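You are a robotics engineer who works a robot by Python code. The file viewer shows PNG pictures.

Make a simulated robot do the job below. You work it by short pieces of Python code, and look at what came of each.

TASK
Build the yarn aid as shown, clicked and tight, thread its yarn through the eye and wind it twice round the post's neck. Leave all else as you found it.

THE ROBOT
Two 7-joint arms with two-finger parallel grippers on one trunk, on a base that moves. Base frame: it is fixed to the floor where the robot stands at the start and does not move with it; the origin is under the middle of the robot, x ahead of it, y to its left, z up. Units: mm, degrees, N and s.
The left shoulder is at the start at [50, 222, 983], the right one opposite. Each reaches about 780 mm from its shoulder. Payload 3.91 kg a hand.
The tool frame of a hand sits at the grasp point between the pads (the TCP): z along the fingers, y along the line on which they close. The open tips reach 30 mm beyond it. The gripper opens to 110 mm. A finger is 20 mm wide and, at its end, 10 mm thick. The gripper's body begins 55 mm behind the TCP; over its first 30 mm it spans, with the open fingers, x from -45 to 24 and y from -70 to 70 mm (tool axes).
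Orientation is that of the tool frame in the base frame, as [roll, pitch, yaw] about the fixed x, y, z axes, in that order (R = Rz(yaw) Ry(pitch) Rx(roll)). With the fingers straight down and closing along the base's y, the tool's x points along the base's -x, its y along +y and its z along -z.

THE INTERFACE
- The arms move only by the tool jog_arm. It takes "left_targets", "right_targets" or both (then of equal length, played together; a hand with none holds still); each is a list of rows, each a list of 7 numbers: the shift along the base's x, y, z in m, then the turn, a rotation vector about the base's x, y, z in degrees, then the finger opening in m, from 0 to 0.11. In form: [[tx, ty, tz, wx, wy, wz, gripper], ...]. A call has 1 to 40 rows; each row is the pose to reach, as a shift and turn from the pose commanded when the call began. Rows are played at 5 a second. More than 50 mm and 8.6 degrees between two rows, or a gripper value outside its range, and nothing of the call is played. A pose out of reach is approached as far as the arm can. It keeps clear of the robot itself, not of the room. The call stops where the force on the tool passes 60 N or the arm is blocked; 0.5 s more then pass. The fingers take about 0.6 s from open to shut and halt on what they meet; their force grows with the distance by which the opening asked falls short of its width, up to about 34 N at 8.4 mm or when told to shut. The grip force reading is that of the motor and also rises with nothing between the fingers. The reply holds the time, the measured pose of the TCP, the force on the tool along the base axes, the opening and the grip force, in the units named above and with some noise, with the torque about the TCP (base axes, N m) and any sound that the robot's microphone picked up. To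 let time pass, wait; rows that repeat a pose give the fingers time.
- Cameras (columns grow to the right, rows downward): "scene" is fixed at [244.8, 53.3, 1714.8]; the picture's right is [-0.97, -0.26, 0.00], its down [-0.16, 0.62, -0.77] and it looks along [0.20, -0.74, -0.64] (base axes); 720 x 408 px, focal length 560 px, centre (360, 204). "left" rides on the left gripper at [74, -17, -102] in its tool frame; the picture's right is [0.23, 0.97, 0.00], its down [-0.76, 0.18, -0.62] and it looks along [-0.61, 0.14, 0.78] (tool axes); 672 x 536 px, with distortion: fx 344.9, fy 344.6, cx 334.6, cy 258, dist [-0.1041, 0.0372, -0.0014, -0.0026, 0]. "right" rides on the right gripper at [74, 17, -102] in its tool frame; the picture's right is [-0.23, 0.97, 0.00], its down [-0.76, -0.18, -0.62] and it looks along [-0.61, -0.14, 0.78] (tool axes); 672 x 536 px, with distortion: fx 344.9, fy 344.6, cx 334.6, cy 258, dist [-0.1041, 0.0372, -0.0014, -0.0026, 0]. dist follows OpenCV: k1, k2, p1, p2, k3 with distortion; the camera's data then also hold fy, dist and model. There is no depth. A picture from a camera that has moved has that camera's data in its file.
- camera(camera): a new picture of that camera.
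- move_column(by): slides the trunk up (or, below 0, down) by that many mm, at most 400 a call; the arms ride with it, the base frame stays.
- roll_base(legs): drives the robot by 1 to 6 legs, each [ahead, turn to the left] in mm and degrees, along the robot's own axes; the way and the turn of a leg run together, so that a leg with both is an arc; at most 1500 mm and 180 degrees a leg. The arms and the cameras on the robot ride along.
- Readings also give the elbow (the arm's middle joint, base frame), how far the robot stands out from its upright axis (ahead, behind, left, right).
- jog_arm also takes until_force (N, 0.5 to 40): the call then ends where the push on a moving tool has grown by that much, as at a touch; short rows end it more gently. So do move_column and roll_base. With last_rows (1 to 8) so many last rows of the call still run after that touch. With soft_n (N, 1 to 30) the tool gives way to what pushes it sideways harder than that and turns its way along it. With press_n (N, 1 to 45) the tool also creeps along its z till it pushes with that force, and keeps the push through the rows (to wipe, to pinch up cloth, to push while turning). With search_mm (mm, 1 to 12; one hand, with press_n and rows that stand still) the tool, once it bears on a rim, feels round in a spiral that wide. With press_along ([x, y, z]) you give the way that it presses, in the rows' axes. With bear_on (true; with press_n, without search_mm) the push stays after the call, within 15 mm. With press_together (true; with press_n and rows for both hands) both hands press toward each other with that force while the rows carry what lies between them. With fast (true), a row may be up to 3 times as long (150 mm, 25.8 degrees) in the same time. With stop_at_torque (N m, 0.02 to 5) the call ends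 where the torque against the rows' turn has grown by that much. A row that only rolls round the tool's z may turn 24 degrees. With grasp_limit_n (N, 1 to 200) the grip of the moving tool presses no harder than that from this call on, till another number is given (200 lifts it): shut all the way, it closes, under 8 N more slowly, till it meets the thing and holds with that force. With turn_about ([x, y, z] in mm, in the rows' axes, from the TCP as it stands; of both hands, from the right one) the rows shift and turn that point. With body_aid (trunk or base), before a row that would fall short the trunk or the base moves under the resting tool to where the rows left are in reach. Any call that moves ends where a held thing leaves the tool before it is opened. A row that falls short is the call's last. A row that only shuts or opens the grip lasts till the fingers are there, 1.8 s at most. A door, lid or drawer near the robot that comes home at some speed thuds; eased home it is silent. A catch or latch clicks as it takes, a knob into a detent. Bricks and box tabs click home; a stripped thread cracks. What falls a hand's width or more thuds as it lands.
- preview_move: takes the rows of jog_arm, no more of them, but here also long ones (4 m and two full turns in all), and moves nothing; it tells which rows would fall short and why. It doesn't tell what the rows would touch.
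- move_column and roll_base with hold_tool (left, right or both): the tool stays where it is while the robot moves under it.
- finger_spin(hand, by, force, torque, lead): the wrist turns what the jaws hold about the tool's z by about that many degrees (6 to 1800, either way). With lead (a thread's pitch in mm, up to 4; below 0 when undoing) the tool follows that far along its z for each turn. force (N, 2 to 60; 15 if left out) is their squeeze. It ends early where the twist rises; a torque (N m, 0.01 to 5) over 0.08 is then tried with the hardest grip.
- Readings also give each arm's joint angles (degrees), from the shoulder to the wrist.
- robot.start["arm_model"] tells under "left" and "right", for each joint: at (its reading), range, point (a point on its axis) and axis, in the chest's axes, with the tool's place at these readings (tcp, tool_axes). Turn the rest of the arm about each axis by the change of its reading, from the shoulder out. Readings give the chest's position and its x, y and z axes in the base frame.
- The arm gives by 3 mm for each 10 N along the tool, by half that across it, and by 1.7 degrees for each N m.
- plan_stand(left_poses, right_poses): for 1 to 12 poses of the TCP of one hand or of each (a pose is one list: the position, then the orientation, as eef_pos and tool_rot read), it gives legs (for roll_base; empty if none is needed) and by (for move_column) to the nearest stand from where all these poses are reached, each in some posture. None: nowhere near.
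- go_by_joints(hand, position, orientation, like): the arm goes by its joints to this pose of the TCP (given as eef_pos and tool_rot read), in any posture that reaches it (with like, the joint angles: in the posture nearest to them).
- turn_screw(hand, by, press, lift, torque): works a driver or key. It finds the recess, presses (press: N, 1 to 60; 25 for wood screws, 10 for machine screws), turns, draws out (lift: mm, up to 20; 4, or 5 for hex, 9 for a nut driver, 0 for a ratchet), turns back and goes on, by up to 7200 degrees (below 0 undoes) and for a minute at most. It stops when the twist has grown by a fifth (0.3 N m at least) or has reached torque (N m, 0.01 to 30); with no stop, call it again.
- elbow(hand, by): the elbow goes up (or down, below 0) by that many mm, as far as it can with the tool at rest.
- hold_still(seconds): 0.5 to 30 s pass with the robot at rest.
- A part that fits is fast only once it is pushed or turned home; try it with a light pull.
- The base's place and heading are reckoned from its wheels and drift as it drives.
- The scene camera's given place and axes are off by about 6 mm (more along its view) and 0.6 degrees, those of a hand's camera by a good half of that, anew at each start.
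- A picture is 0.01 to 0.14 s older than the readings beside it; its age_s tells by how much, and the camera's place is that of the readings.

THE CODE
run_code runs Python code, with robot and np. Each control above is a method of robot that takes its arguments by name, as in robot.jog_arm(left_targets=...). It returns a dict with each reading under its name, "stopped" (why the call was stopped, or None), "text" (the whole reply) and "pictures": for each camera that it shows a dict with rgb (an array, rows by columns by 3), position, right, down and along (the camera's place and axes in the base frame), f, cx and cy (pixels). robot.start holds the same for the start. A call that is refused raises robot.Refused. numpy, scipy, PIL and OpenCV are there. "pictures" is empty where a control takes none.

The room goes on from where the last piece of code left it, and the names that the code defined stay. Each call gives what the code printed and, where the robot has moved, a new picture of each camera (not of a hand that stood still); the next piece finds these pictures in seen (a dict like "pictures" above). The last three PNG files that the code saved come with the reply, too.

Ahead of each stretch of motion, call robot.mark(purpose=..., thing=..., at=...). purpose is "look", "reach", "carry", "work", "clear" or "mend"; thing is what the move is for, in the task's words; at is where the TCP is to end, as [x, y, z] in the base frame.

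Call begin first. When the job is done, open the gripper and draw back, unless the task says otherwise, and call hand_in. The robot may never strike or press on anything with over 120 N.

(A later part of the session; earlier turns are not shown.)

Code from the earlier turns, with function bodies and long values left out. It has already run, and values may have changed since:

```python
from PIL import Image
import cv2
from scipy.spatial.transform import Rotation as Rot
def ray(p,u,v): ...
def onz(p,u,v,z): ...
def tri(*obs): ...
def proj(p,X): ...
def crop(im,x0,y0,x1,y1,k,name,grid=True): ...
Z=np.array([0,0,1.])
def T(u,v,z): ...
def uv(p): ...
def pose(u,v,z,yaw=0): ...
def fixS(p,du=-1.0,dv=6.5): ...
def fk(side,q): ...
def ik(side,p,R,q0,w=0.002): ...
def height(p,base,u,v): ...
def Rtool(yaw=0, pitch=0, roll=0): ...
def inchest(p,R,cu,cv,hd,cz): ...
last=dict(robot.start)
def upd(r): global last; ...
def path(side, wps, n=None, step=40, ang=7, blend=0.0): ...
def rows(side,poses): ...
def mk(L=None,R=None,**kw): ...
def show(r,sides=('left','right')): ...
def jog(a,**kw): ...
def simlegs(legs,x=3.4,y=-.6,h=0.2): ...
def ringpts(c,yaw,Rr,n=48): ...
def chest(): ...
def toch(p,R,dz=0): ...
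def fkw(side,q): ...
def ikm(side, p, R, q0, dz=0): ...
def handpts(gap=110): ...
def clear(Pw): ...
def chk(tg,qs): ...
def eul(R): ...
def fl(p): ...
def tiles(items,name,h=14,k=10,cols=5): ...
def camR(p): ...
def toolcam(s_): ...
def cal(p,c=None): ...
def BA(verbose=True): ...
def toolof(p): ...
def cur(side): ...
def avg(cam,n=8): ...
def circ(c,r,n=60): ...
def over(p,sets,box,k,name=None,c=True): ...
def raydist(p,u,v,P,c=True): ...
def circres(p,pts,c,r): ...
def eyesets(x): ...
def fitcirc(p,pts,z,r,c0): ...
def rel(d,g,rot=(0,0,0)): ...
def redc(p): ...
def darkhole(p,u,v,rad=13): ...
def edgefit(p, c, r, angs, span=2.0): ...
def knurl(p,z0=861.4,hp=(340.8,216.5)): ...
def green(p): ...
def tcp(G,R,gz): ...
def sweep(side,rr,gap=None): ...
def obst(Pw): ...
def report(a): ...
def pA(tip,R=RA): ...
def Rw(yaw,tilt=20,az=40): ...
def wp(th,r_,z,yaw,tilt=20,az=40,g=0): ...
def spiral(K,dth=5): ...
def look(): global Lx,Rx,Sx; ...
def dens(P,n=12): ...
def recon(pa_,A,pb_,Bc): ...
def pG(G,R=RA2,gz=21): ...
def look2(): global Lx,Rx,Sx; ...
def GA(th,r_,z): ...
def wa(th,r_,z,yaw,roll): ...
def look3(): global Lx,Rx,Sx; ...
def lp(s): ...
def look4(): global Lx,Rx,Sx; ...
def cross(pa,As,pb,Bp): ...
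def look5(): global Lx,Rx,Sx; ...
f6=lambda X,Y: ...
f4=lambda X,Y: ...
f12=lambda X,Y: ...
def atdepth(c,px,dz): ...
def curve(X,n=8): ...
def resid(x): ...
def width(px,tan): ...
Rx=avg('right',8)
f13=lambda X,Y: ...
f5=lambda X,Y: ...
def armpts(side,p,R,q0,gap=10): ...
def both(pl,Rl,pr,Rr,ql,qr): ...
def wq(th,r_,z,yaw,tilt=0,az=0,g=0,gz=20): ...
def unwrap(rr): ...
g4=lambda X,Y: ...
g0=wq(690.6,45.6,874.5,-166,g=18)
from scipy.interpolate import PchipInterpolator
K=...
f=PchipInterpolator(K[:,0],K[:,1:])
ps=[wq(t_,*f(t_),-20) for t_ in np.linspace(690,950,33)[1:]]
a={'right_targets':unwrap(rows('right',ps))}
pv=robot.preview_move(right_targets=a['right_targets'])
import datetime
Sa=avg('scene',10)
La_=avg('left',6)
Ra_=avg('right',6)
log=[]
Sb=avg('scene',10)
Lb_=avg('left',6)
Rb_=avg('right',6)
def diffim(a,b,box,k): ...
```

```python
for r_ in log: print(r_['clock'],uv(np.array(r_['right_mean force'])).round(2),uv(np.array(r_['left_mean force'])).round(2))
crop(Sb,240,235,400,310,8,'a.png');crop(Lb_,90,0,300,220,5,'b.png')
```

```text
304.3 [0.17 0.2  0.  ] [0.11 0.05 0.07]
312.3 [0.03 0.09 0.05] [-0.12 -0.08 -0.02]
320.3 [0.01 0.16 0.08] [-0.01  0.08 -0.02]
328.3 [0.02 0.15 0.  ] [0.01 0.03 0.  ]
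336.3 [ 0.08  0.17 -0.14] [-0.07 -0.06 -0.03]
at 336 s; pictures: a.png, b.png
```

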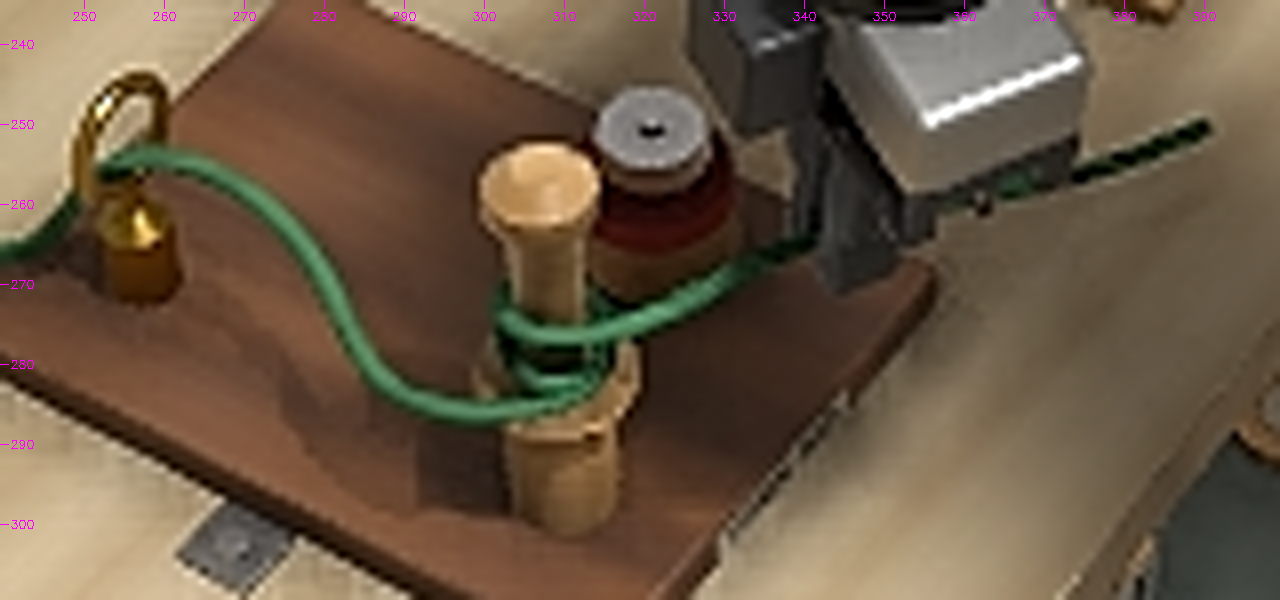

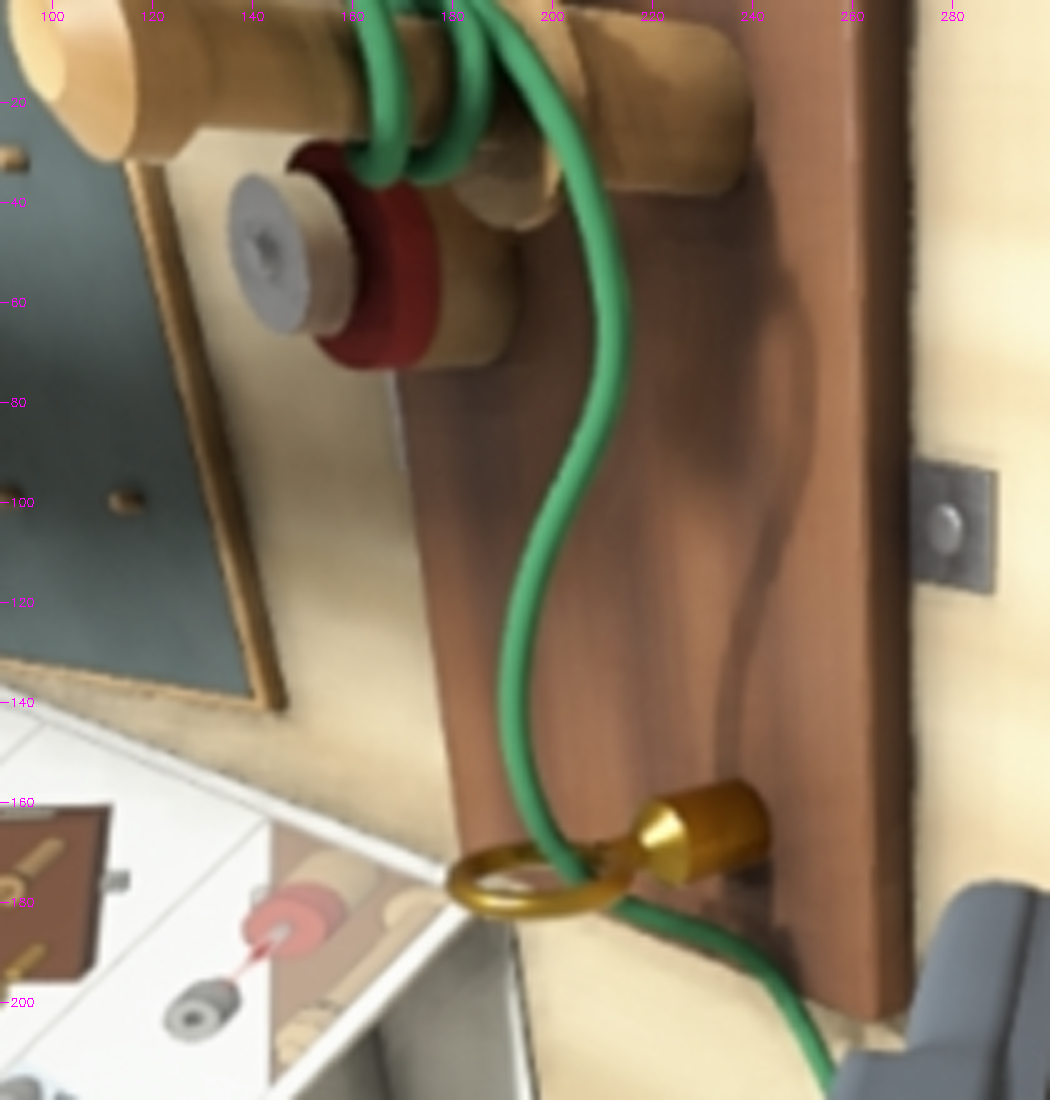

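```python
for sec in(30,30,30,30):
    r=upd(robot.hold_still(seconds=sec))
    print(r['clock'],uv(np.array(r['right_mean force'])).round(2),uv(np.array(r['left_mean force'])).round(2))
Sc=avg('scene',10);Lc=avg('left',6);Rc=avg('right',6)
Image.fromarray(diffim(Sb,Sc,(130,225,410,320),5)).save('a.png');crop(Sc,240,235,400,310,8,'b.png');crop(Lc,90,0,300,220,5,'c.png')
```

```text
366.3 [0.03 0.11 0.02] [ 0.01 -0.02 -0.01]
396.3 [ 0.01  0.13 -0.08] [-0.05 -0.05  0.03]
426.3 [ 0.04  0.16 -0.01] [-0.09 -0.03 -0.02]
456.3 [0.04 0.1  0.  ] [ 0.04 -0.02 -0.05]
at 456 s; pictures: scene, a.png, b.png, c.png
```

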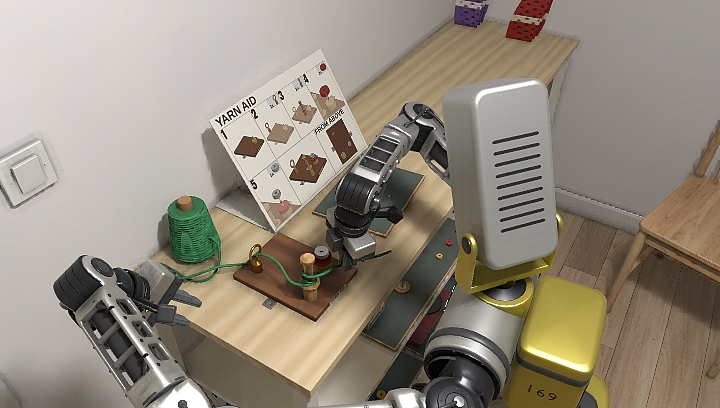

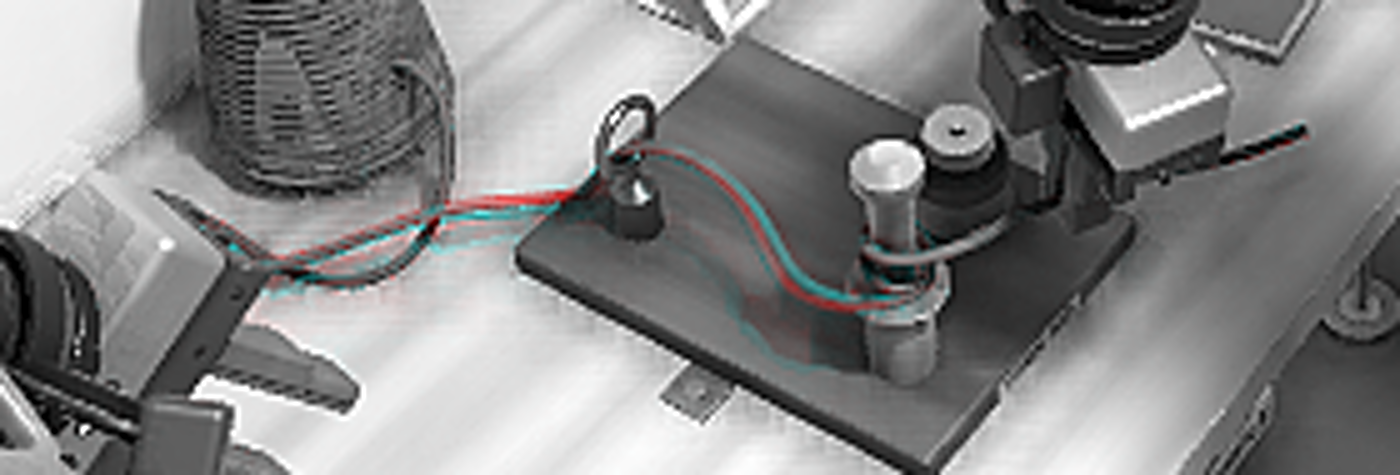

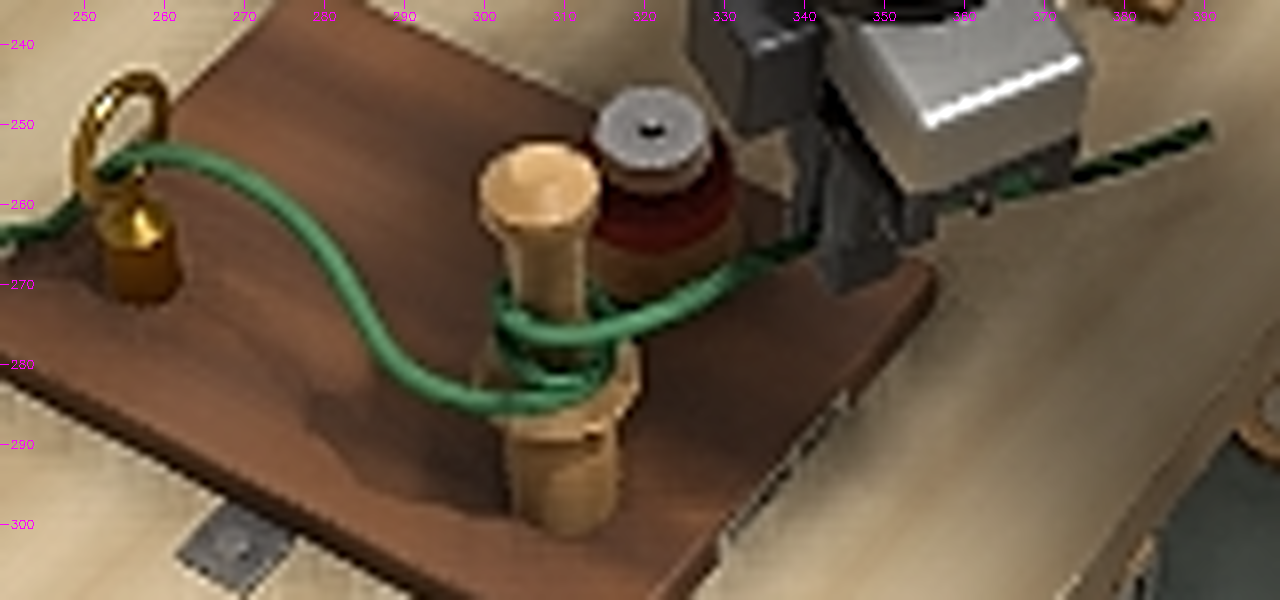

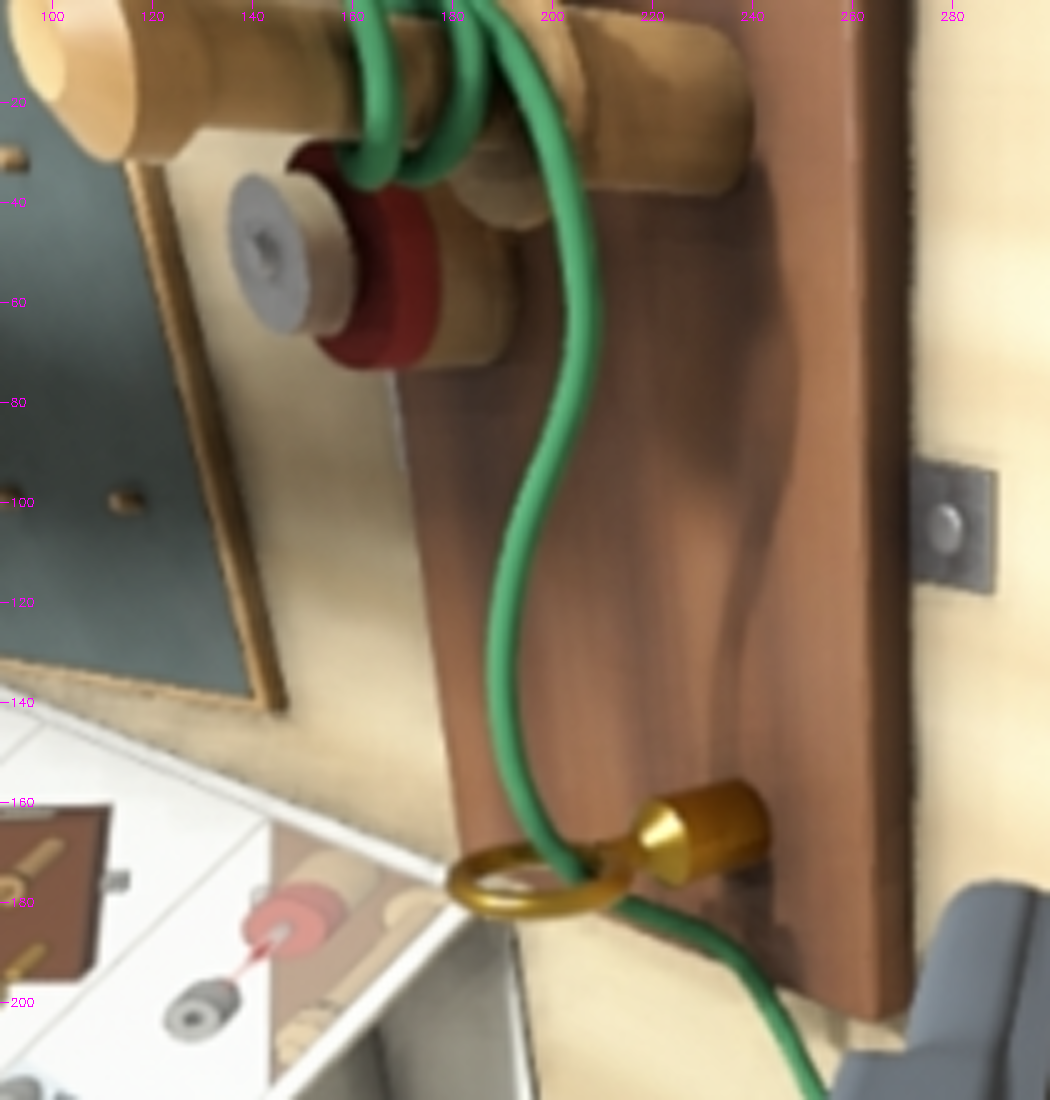

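```python
pr,Rr=cur('right');Gp=pr+Rr[:,2]*20;print('pinch',uv(Gp),'x',uv(Rr[:,0]))
crop(Sc,335,240,400,280,18,'a.png')
m=green(Rc);pts=[]
for y in(2,30,60,90,120,150,175):
    xs=np.where(m[y,270:360])[0]+270;pts.append((float(xs.mean()),y));print(y,xs.mean(),len(xs))
cross(Rc,pts,Sc,[(345,264.5),(355,261.5),(361.5,259.8),(366,258.5),(374,256),(382,253),(390,250.5)])
ln=np.array([Gp+s_*(Rr[:,0]*np.cos(.12)+Rr[:,2]*np.sin(.12)) for s_ in np.arange(0,101,5)])
over(Sc,[ln],(335,240,400,280),18,'b.png');over(Rc,[ln],(240,0,400,220),5,'c.png')
```

```text
pinch [ 665.98 -520.28  890.5 ] x [-0.47 -0.88 -0.02]
2 292.0 15
30 299.0 15
60 306.0 15
90 312.5 14
120 319.0 15
150 325.5 14
175 331.0 13
(292.0, 2) [([377.0, 255.0], [631.0, -586.0, 878.0], 0.9)]
(299.0, 30) [([373.0, 256.0], [635.0, -579.0, 878.0], 0.1)]
(306.0, 60) [([369.0, 258.0], [639.0, -571.0, 879.0], 0.1)]
(312.5, 90) [([365.0, 259.0], [644.0, -563.0, 881.0], 0.6)]
(319.0, 120) [([361.0, 260.0], [649.0, -554.0, 882.0], 0.6)]
(325.5, 150) [([356.0, 261.0], [654.0, -544.0, 884.0], 0.1)]
(331.0, 175) [([352.0, 262.0], [658.0, -535.0, 886.0], 0.4)]
at 456 s; pictures: a.png, b.png, c.png
```

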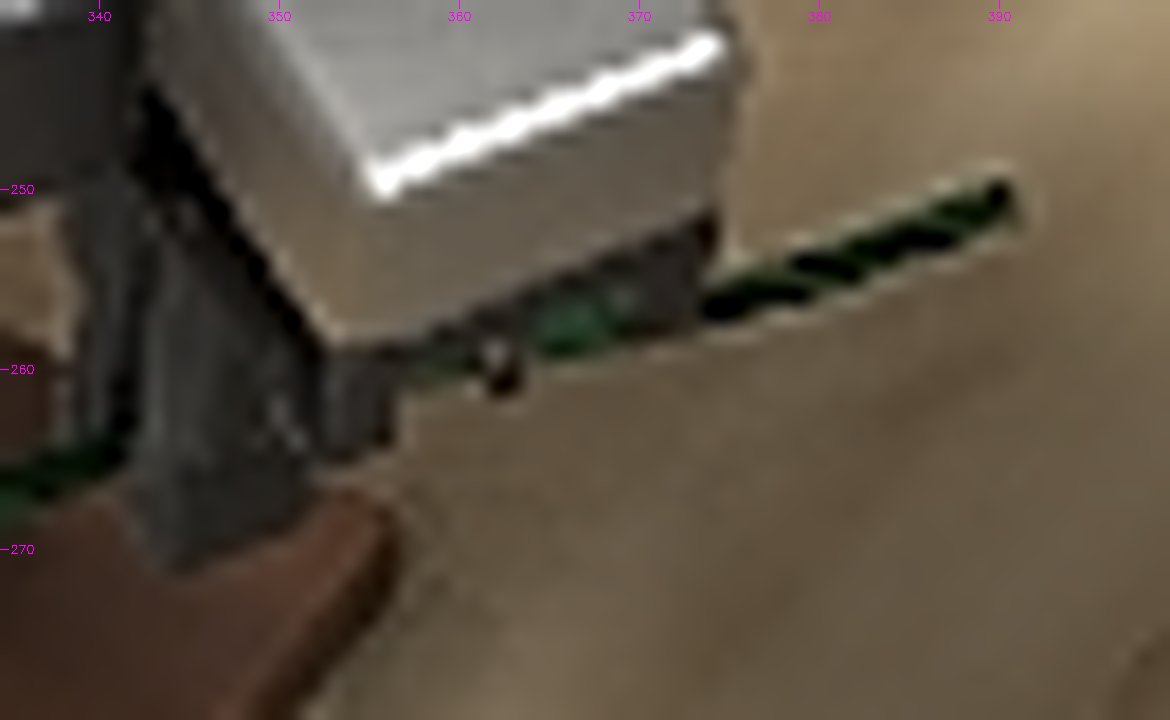

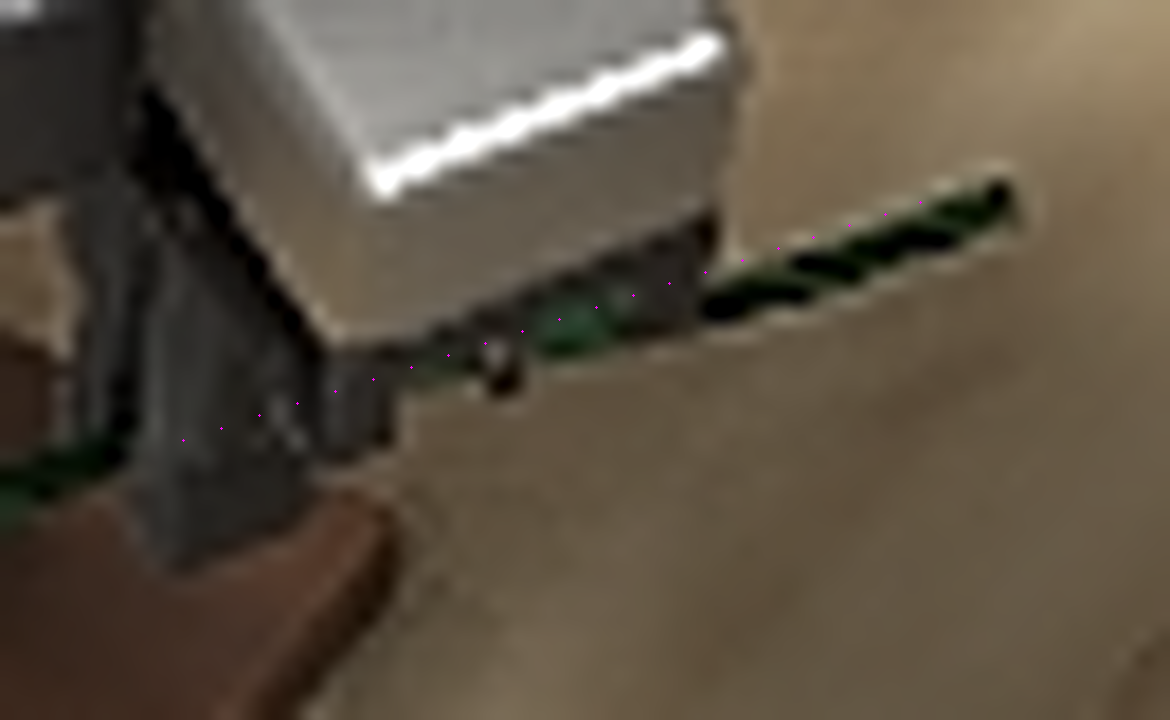

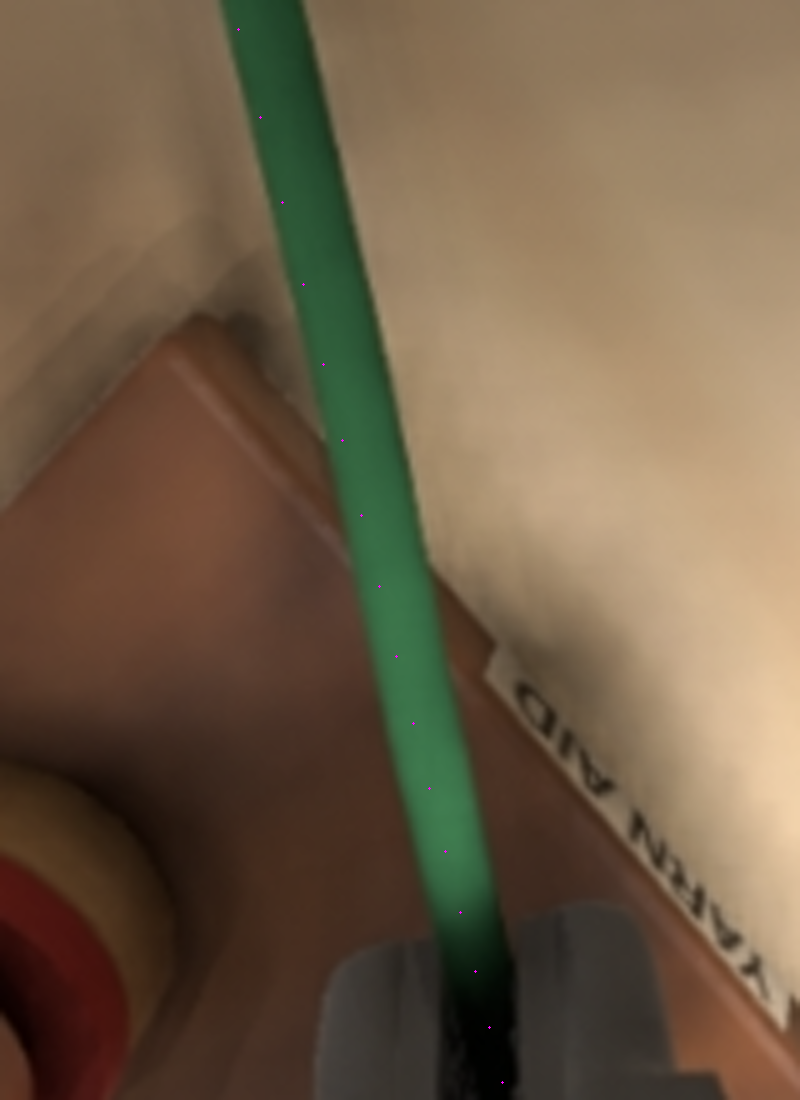

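```python
def Rx_(h,slope,roll):
    # tool x along heading h (bench), sloping down by slope; roll>0 leans the hand's body to the right of that heading
    x=T(np.cos(np.radians(h))*np.cos(np.radians(slope)),np.sin(np.radians(h))*np.cos(np.radians(slope)),-np.sin(np.radians(slope)))
    z=-Z+x*(x@Z);z/=np.linalg.norm(z);left=T(-np.sin(np.radians(h)),np.cos(np.radians(h)),0)
    z=z*np.cos(np.radians(roll))+left*np.sin(np.radians(roll));return np.stack([x,np.cross(z,x),z],1)
pr,Rr=cur('right');print(np.degrees(Rot.from_matrix(Rx_(242,1,10)@Rr.T).magnitude()))
qr=np.array(last['right_joint angles'],float)
def trial(hf,sl,rf,Gf=(1025,48,868),n=10,verbose=False):
    q=qr.copy();worst=0;mm=99;ob=dict(post=99,nut=99,z=999)
    for t_ in np.linspace(0,1,n+1)[1:]:
        R_=Rx_(242+(hf-242)*t_,1+(sl-1)*t_**3,10+(rf-10)*min(1,t_*1.2));G_=GA(950+(Gf[0]-950)*t_,76+(Gf[1]-76)*t_,895+(Gf[2]-895)*t_**4);p=G_-R_[:,2]*20
        q,e,m=ikm('right',p,R_,q);worst=max(worst,e);mm=min(mm,m);o=obst(p+handpts(5)@R_.T)
        for k in ob: ob[k]=min(ob[k],o[k])
    return round(worst,1),round(mm),q.round().tolist(),ob,uv(fkw('right',q)[2][3]).round().tolist()
for hf in(300,320):
    for sl in(0,15):
        for rf in(20,40,55,70): print(hf,sl,rf,trial(hf,sl,rf))
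```

```text
0.36864615686225916
300 0 20 (np.float64(55.9), 0, [155.0, 3.0, -147.0, 128.0, -99.0, 18.0, -172.0], {'post': 5, 'nut': 12, 'z': 854}, [526.0, -703.0, 1247.0])
300 0 40 (np.float64(0.4), 0, [155.0, 9.0, -146.0, 130.0, -116.0, 21.0, -163.0], {'post': 11, 'nut': 12, 'z': 851}, [530.0, -736.0, 1244.0])
300 0 55 (np.float64(0.0), 4, [134.0, 29.0, -131.0, 139.0, -145.0, 53.0, -156.0], {'post': 17, 'nut': 12, 'z': 850}, [602.0, -821.0, 1159.0])
300 0 70 (np.float64(11.3), 0, [103.0, 41.0, -110.0, 143.0, -164.0, 73.0, -171.0], {'post': 17, 'nut': 12, 'z': 828}, [638.0, -868.0, 1028.0])
300 15 20 (np.float64(57.8), 0, [149.0, 16.0, -147.0, 128.0, -104.0, 13.0, -172.0], {'post': 14, 'nut': 15, 'z': 852}, [555.0, -766.0, 1224.0])
300 15 40 (np.float64(0.0), 0, [150.0, 22.0, -147.0, 130.0, -120.0, 15.0, -162.0], {'post': 13, 'nut': 15, 'z': 849}, [553.0, -799.0, 1216.0])
300 15 55 (np.float64(0.0), 3, [125.0, 41.0, -126.0, 139.0, -148.0, 46.0, -156.0], {'post': 13, 'nut': 14, 'z': 848}, [603.0, -875.0, 1109.0])
300 15 70 (np.float64(12.2), 0, [85.0, 49.0, -94.0, 143.0, -164.0, 65.0, -172.0], {'post': 13, 'nut': 13, 'z': 823}, [617.0, -902.0, 965.0])
320 0 20 (np.float64(71.5), 0, [153.0, 6.0, -147.0, 130.0, -119.0, 14.0, -172.0], {'post': 12, 'nut': 11, 'z': 854}, [536.0, -720.0, 1241.0])
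320 0 40 (np.float64(17.8), 0, [149.0, 21.0, -147.0, 131.0, -134.0, 16.0, -172.0], {'post': 16, 'nut': 10, 'z': 851}, [556.0, -790.0, 1217.0])
320 0 55 (np.float64(0.0), 3, [138.0, 37.0, -141.0, 136.0, -156.0, 26.0, -168.0], {'post': 16, 'nut': 7, 'z': 850}, [580.0, -865.0, 1153.0])
320 0 70 (np.float64(25.4), 0, [123.0, 48.0, -129.0, 139.0, -164.0, 36.0, -172.0], {'post': 16, 'nut': 7, 'z': 828}, [593.0, -903.0, 1086.0])
320 15 20 (np.float64(84.5), 0, [146.0, 18.0, -147.0, 128.0, -123.0, 7.0, -172.0], {'post': 14, 'nut': 11, 'z': 852}, [569.0, -775.0, 1211.0])
320 15 40 (np.float64(26.8), 0, [143.0, 29.0, -147.0, 128.0, -134.0, 6.0, -172.0], {'post': 14, 'nut': 8, 'z': 849}, [572.0, -830.0, 1186.0])
320 15 55 (np.float64(0.0), 4, [135.0, 43.0, -141.0, 132.0, -153.0, 13.0, -165.0], {'post': 14, 'nut': 7, 'z': 848}, [577.0, -889.0, 1132.0])
320 15 70 (np.float64(11.9), 0, [108.0, 57.0, -118.0, 136.0, -164.0, 27.0, -172.0], {'post': 12, 'nut': 9, 'z': 823}, [581.0, -935.0, 1029.0])
at 456 s; pictures: none, as the robot has not moved
```

```python
def hookpath(hf,sl,rf,thf,rr_,zf,n=16):
    out=[]
    for t_ in np.linspace(0,1,n+1)[1:]:
        u1=min(1,t_/0.72);u2=np.clip((t_-0.6)/0.4,0,1);u2=u2*u2*(3-2*u2)
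        R_=Rx_(242+(hf-242)*u1**1.25,1-3*np.sin(np.pi*u1/2)*(1-u2)+(sl-1)*u2,10+(rf-10)*min(1,t_/0.55))
        G_=GA(950+(thf-950)*u1,76+(rr_-76)*u1,891+8*min(1,t_*3)*(1-u2)+(zf-891)*u2);out.append((G_-R_[:,2]*20,R_,0))
    return out
def endclear(p,R_):
    E=np.array([p+R_[:,2]*22+s_*(R_[:,0]*np.cos(.14)+R_[:,2]*np.sin(.14)) for s_ in np.arange(10,111,5)]);o=obst(E);return o['nut']-3,uv(E[-1]).round().tolist()
for cfg in[(305,18,50,1035,52,864),(310,18,52,1032,52,864),(300,18,48,1040,52,864),(295,18,45,1045,52,864),(315,18,55,1028,52,864),(305,18,58,1035,52,864),(305,18,42,1035,52,864)]:
    ps=hookpath(*cfg);a={'right_targets':rows('right',ps)}
    obs=[obst(p+handpts(5)@R_.T) for p,R_,g in ps];q=qr.copy();mm=99
    for p,R_,g in ps: q,e,m=ikm('right',p,R_,q);mm=min(mm,m)
    pv=robot.preview_move(right_targets=a['right_targets'])
    print(cfg,{k:min(o[k] for o in obs) for k in('post','nut','z')},'end',min(endclear(p,R_)[0] for p,R_,g in ps),endclear(*ps[-1][:2]),q.round(),round(mm),pv['text'][:170])
```

```text
(305, 18, 50, 1035, 52, 864) {'post': 16, 'nut': 10, 'z': 844} end 13 (13, [820.0, -574.0, 820.0]) [ 134.   38. -137.  133. -142.   26. -159.] 6 every row is in reach
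(310, 18, 52, 1032, 52, 864) {'post': 16, 'nut': 7, 'z': 844} end 14 (14, [825.0, -569.0, 820.0]) [ 134.   41. -138.  132. -147.   22. -161.] 5 every row is in reach
(300, 18, 48, 1040, 52, 864) {'post': 16, 'nut': 13, 'z': 844} end 15 (15, [816.0, -576.0, 819.0]) [ 135.   35. -135.  132. -138.   30. -156.] 8 every row is in reach
(295, 18, 45, 1045, 52, 864) {'post': 12, 'nut': 18, 'z': 845} end 15 (15, [811.0, -578.0, 819.0]) [ 136.   31. -135.  130. -131.   32. -155.] 4 every row is in reach
(315, 18, 55, 1028, 52, 864) {'post': 16, 'nut': 5, 'z': 843} end 13 (13, [828.0, -565.0, 821.0]) [ 131.   45. -138.  132. -151.   19. -164.] 3 every row is in reach
(305, 18, 58, 1035, 52, 864) {'post': 17, 'nut': 11, 'z': 838} end 14 (14, [822.0, -573.0, 822.0]) [ 119.   46. -125.  137. -154.   39. -160.] 4 every row is in reach
(305, 18, 42, 1035, 52, 864) {'post': 16, 'nut': 10, 'z': 845} end 13 (13, [819.0, -574.0, 818.0]) [ 145.   27. -147.  127. -124.   11. -167.] 0 every row is in reach
at 456 s; pictures: scene
```

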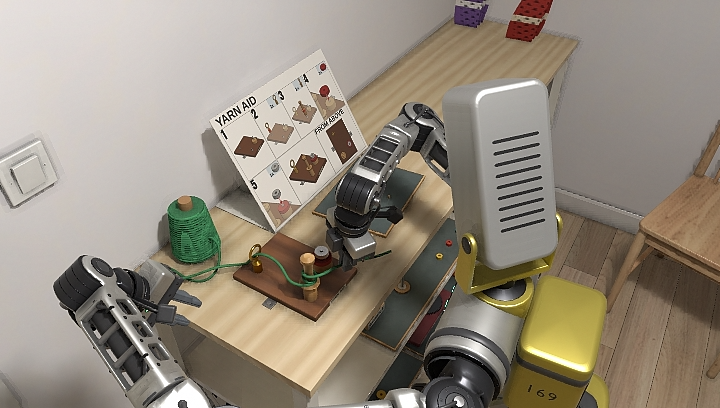

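```python
ps=hookpath(310,20,52,1030,50,868,n=18)
R_=Rx_(310,21,52);ps+= [(GA(1027,48,866)-R_[:,2]*20,R_,0),(GA(1025,46,865)-R_[:,2]*20,R_,0)]
obs=[obst(p+handpts(5)@R_.T) for p,R_,g in ps]
print([o['post'] for o in obs]);print([o['nut'] for o in obs]);print([endclear(p,R_)[0] for p,R_,g in ps],endclear(*ps[-1][:2]))
def finefingers(g):
    P=[]
    for sy in(-1,1):
        for z in np.arange(-55,30.1,2.5):
            for x in np.arange(-10,10.1,2.5):
                for y in(g/2,g/2+5,g/2+10+max(0,8-z)*.12): P.append([x,sy*y,z])
    return np.array(P)
for g in(5,14,20): print(g,obst(ps[-1][0]+finefingers(g)@ps[-1][1].T))
print([obst(p+finefingers(5)@R_.T)['nut'] for p,R_,g in ps])
a={'right_targets':rows('right',ps)}
rv=Rot.from_rotvec(np.radians(np.array(a['right_targets'])[:,3:6]));print(np.degrees((rv[1:]*rv[:-1].inv()).magnitude()).round(1),np.degrees(rv[0].magnitude()))
print(robot.preview_move(right_targets=a['right_targets'])['text'])
```

```text
[38, 38, 38, 38, 38, 39, 37, 35, 33, 31, 29, 27, 22, 19, 16, 15, 14, 14, 12, 10]
[48, 43, 39, 35, 33, 30, 25, 21, 19, 19, 21, 23, 23, 19, 15, 12, 10, 10, 12, 14]
[63, 55, 48, 42, 36, 31, 28, 26, 27, 27, 28, 27, 27, 22, 19, 16, 13, 12, 10, 8] (8, [815.0, -566.0, 816.0])
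5 {'post': 10, 'nut': 12, 'eye': 93, 'spool': 213, 'card': 179, 'z': 846}
14 {'post': 9, 'nut': 12, 'eye': 91, 'spool': 210, 'card': 179, 'z': 843}
20 {'post': 9, 'nut': 12, 'eye': 89, 'spool': 208, 'card': 179, 'z': 841}
[50, 44, 39, 35, 33, 30, 25, 21, 20, 20, 22, 25, 26, 22, 17, 13, 10, 10, 11, 12]
[5.7 6.1 6.4 6.6 6.8 7.  7.2 7.4 7.3 6.2 6.5 7.  4.3 4.6 4.1 3.  1.2 1.
 0. ] 4.91124772831158
every row is in reach
at 456 s; pictures: scene
```

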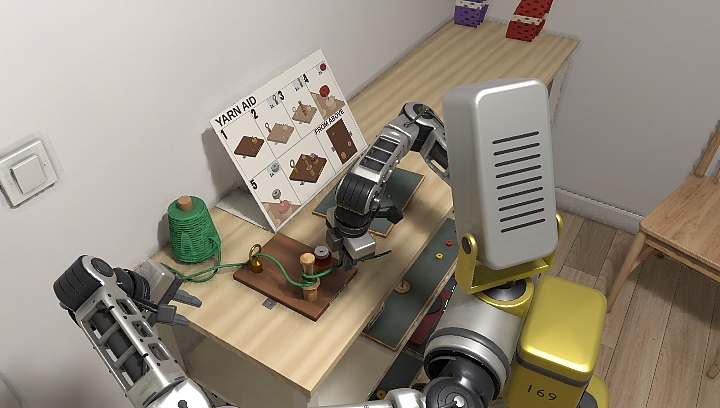

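```python
HP=ps
robot.mark(purpose='work',thing='yarn',at=[float(x) for x in HP[-1][0]])
r=jog({'right_targets':rows('right',HP[:14])},until_force=8)
p_,R_=cur('right');print('err',uv(p_-HP[13][0]).round(1),np.degrees(Rot.from_matrix(R_@HP[13][1].T).magnitude()).round(1))
look5();crop(Rx,100,0,600,340,2.5,'b.png')
```

```text
t 460.2 stopped: None
right uvz [ 734.85 -512.69  896.9 ] rot [-128.0, 7.0, -66.7] F [ 0.04  0.22 -0.2 ] tq [0.03, -0.01, -0.02] gap 4.6 gf 19.4 q [138.8, 37.6, -135.0, 134.7, -135.6, 30.4, -172.1] elb [ 577.32 -864.54 1153.7 ]
  > right joints allow a turn about the tool's z of: [360.0, -20.0]
err [ 0.2 -1.5 -1.3] 0.2
at 460 s; pictures: scene, right, a.png, c.png, b.png
```

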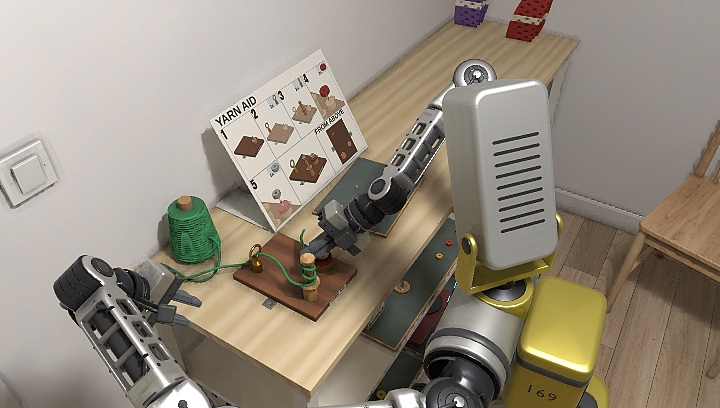

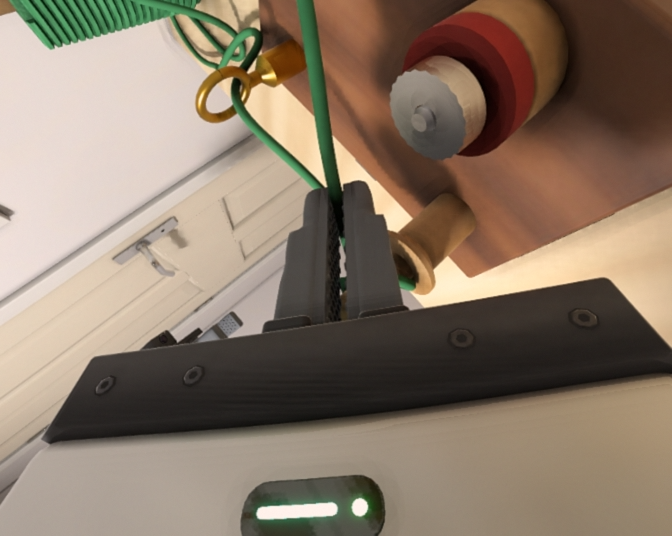

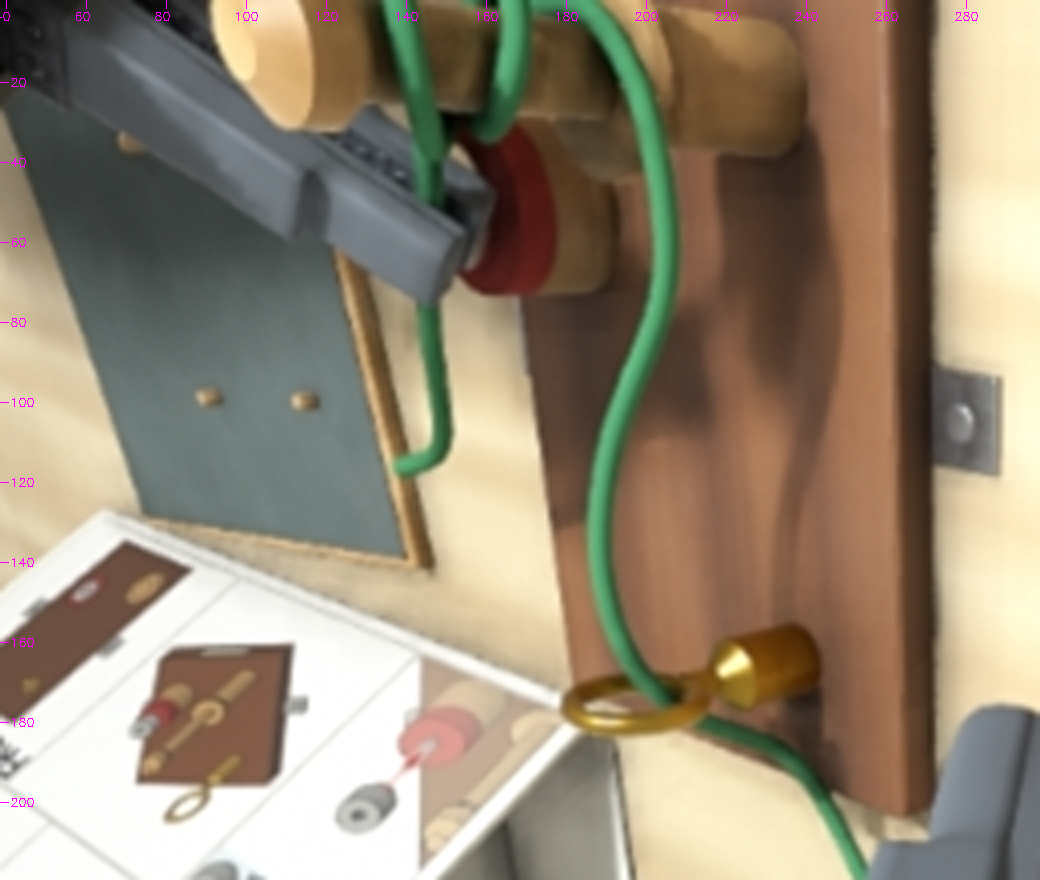

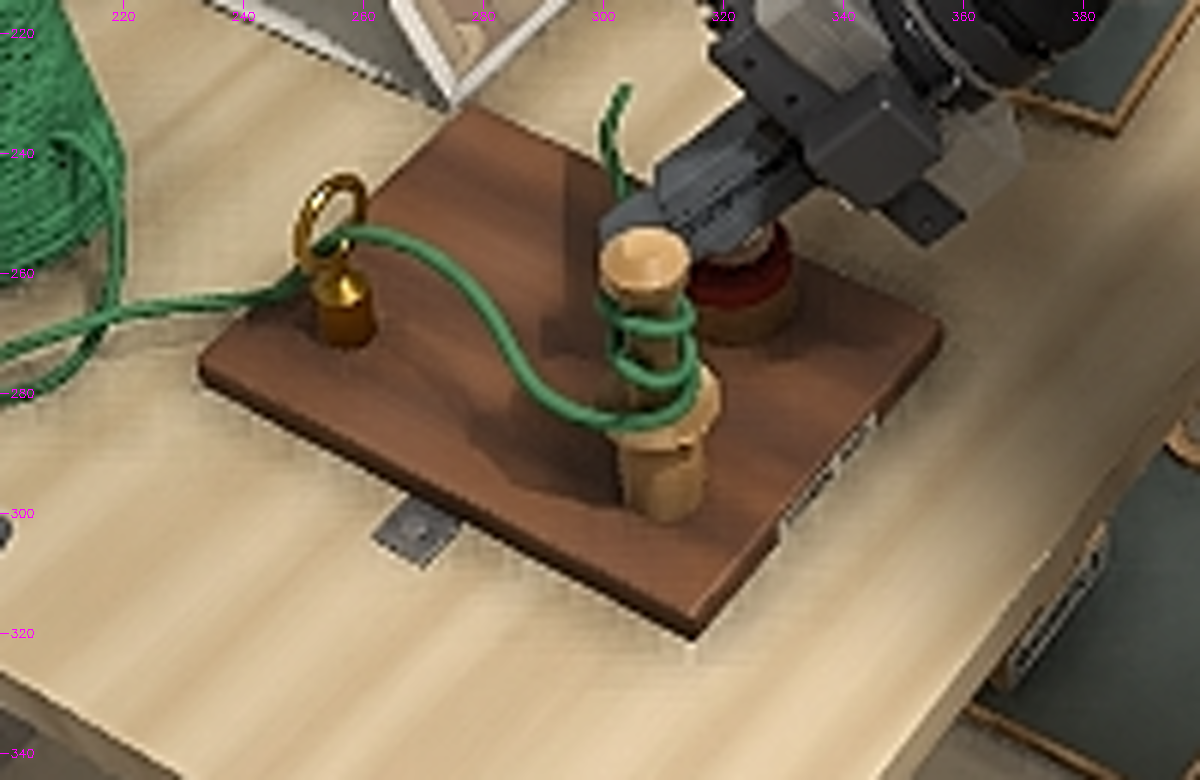

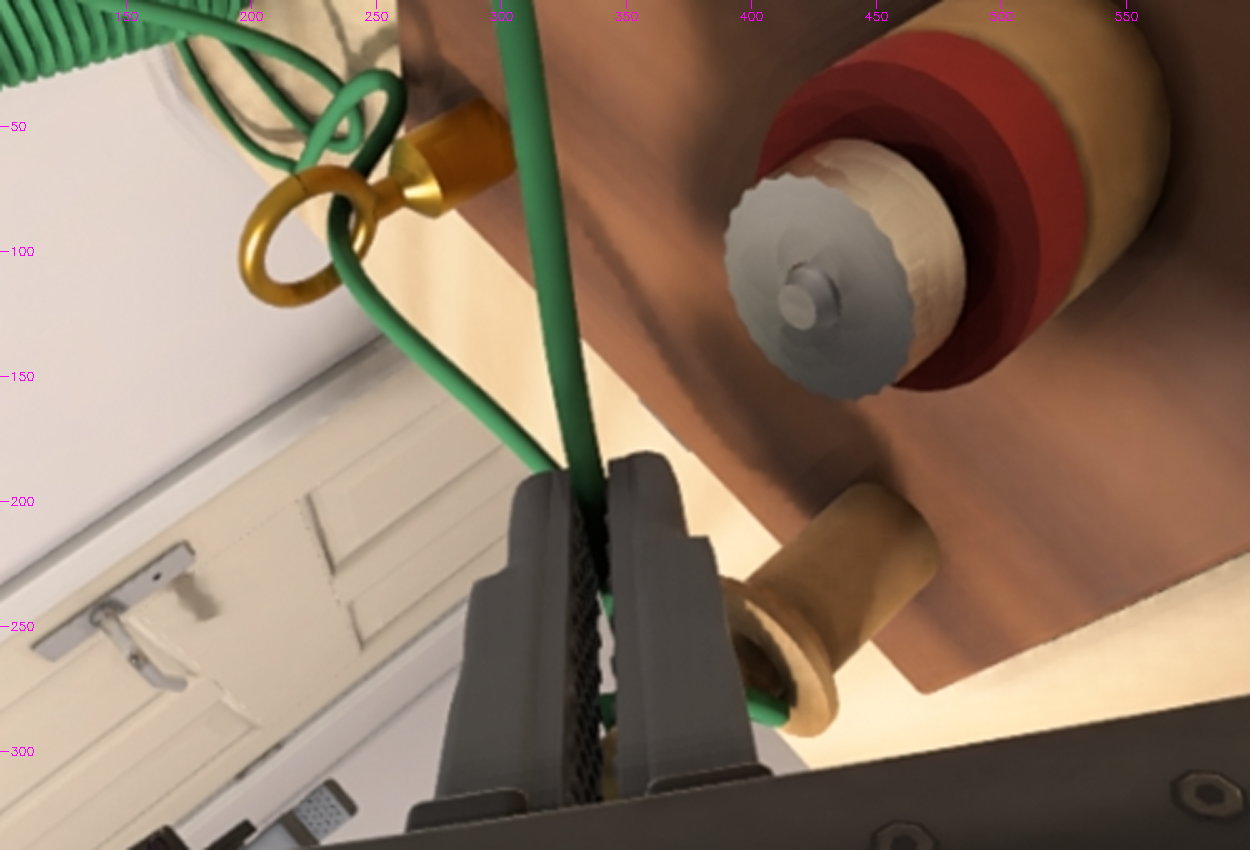

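```python
r=jog({'right_targets':rows('right',HP[14:])},until_force=5)
p_,R_=cur('right');print('err',uv(p_-HP[-1][0]).round(1),np.degrees(Rot.from_matrix(R_@HP[-1][1].T).magnitude()).round(1))
look5();crop(Rx,150,0,650,340,2.5,'b.png')
```

```text
t 461.9 stopped: None
right uvz [ 733.41 -514.17  877.3 ] rot [-128.0, 21.2, -66.8] F [-0.18  0.26  0.4 ] tq [-0.04, 0.02, 0.0] gap 4.6 gf 19.0 q [129.1, 45.6, -132.6, 133.5, -140.2, 23.5, -168.4] elb [ 586.89 -897.27 1112.2 ]
  > right joints allow a turn about the tool's z of: [360.0, -30.0]
err [ 0.8 -1.1  1. ] 0.2
at 462 s; pictures: scene, right, a.png, c.png, b.png
```

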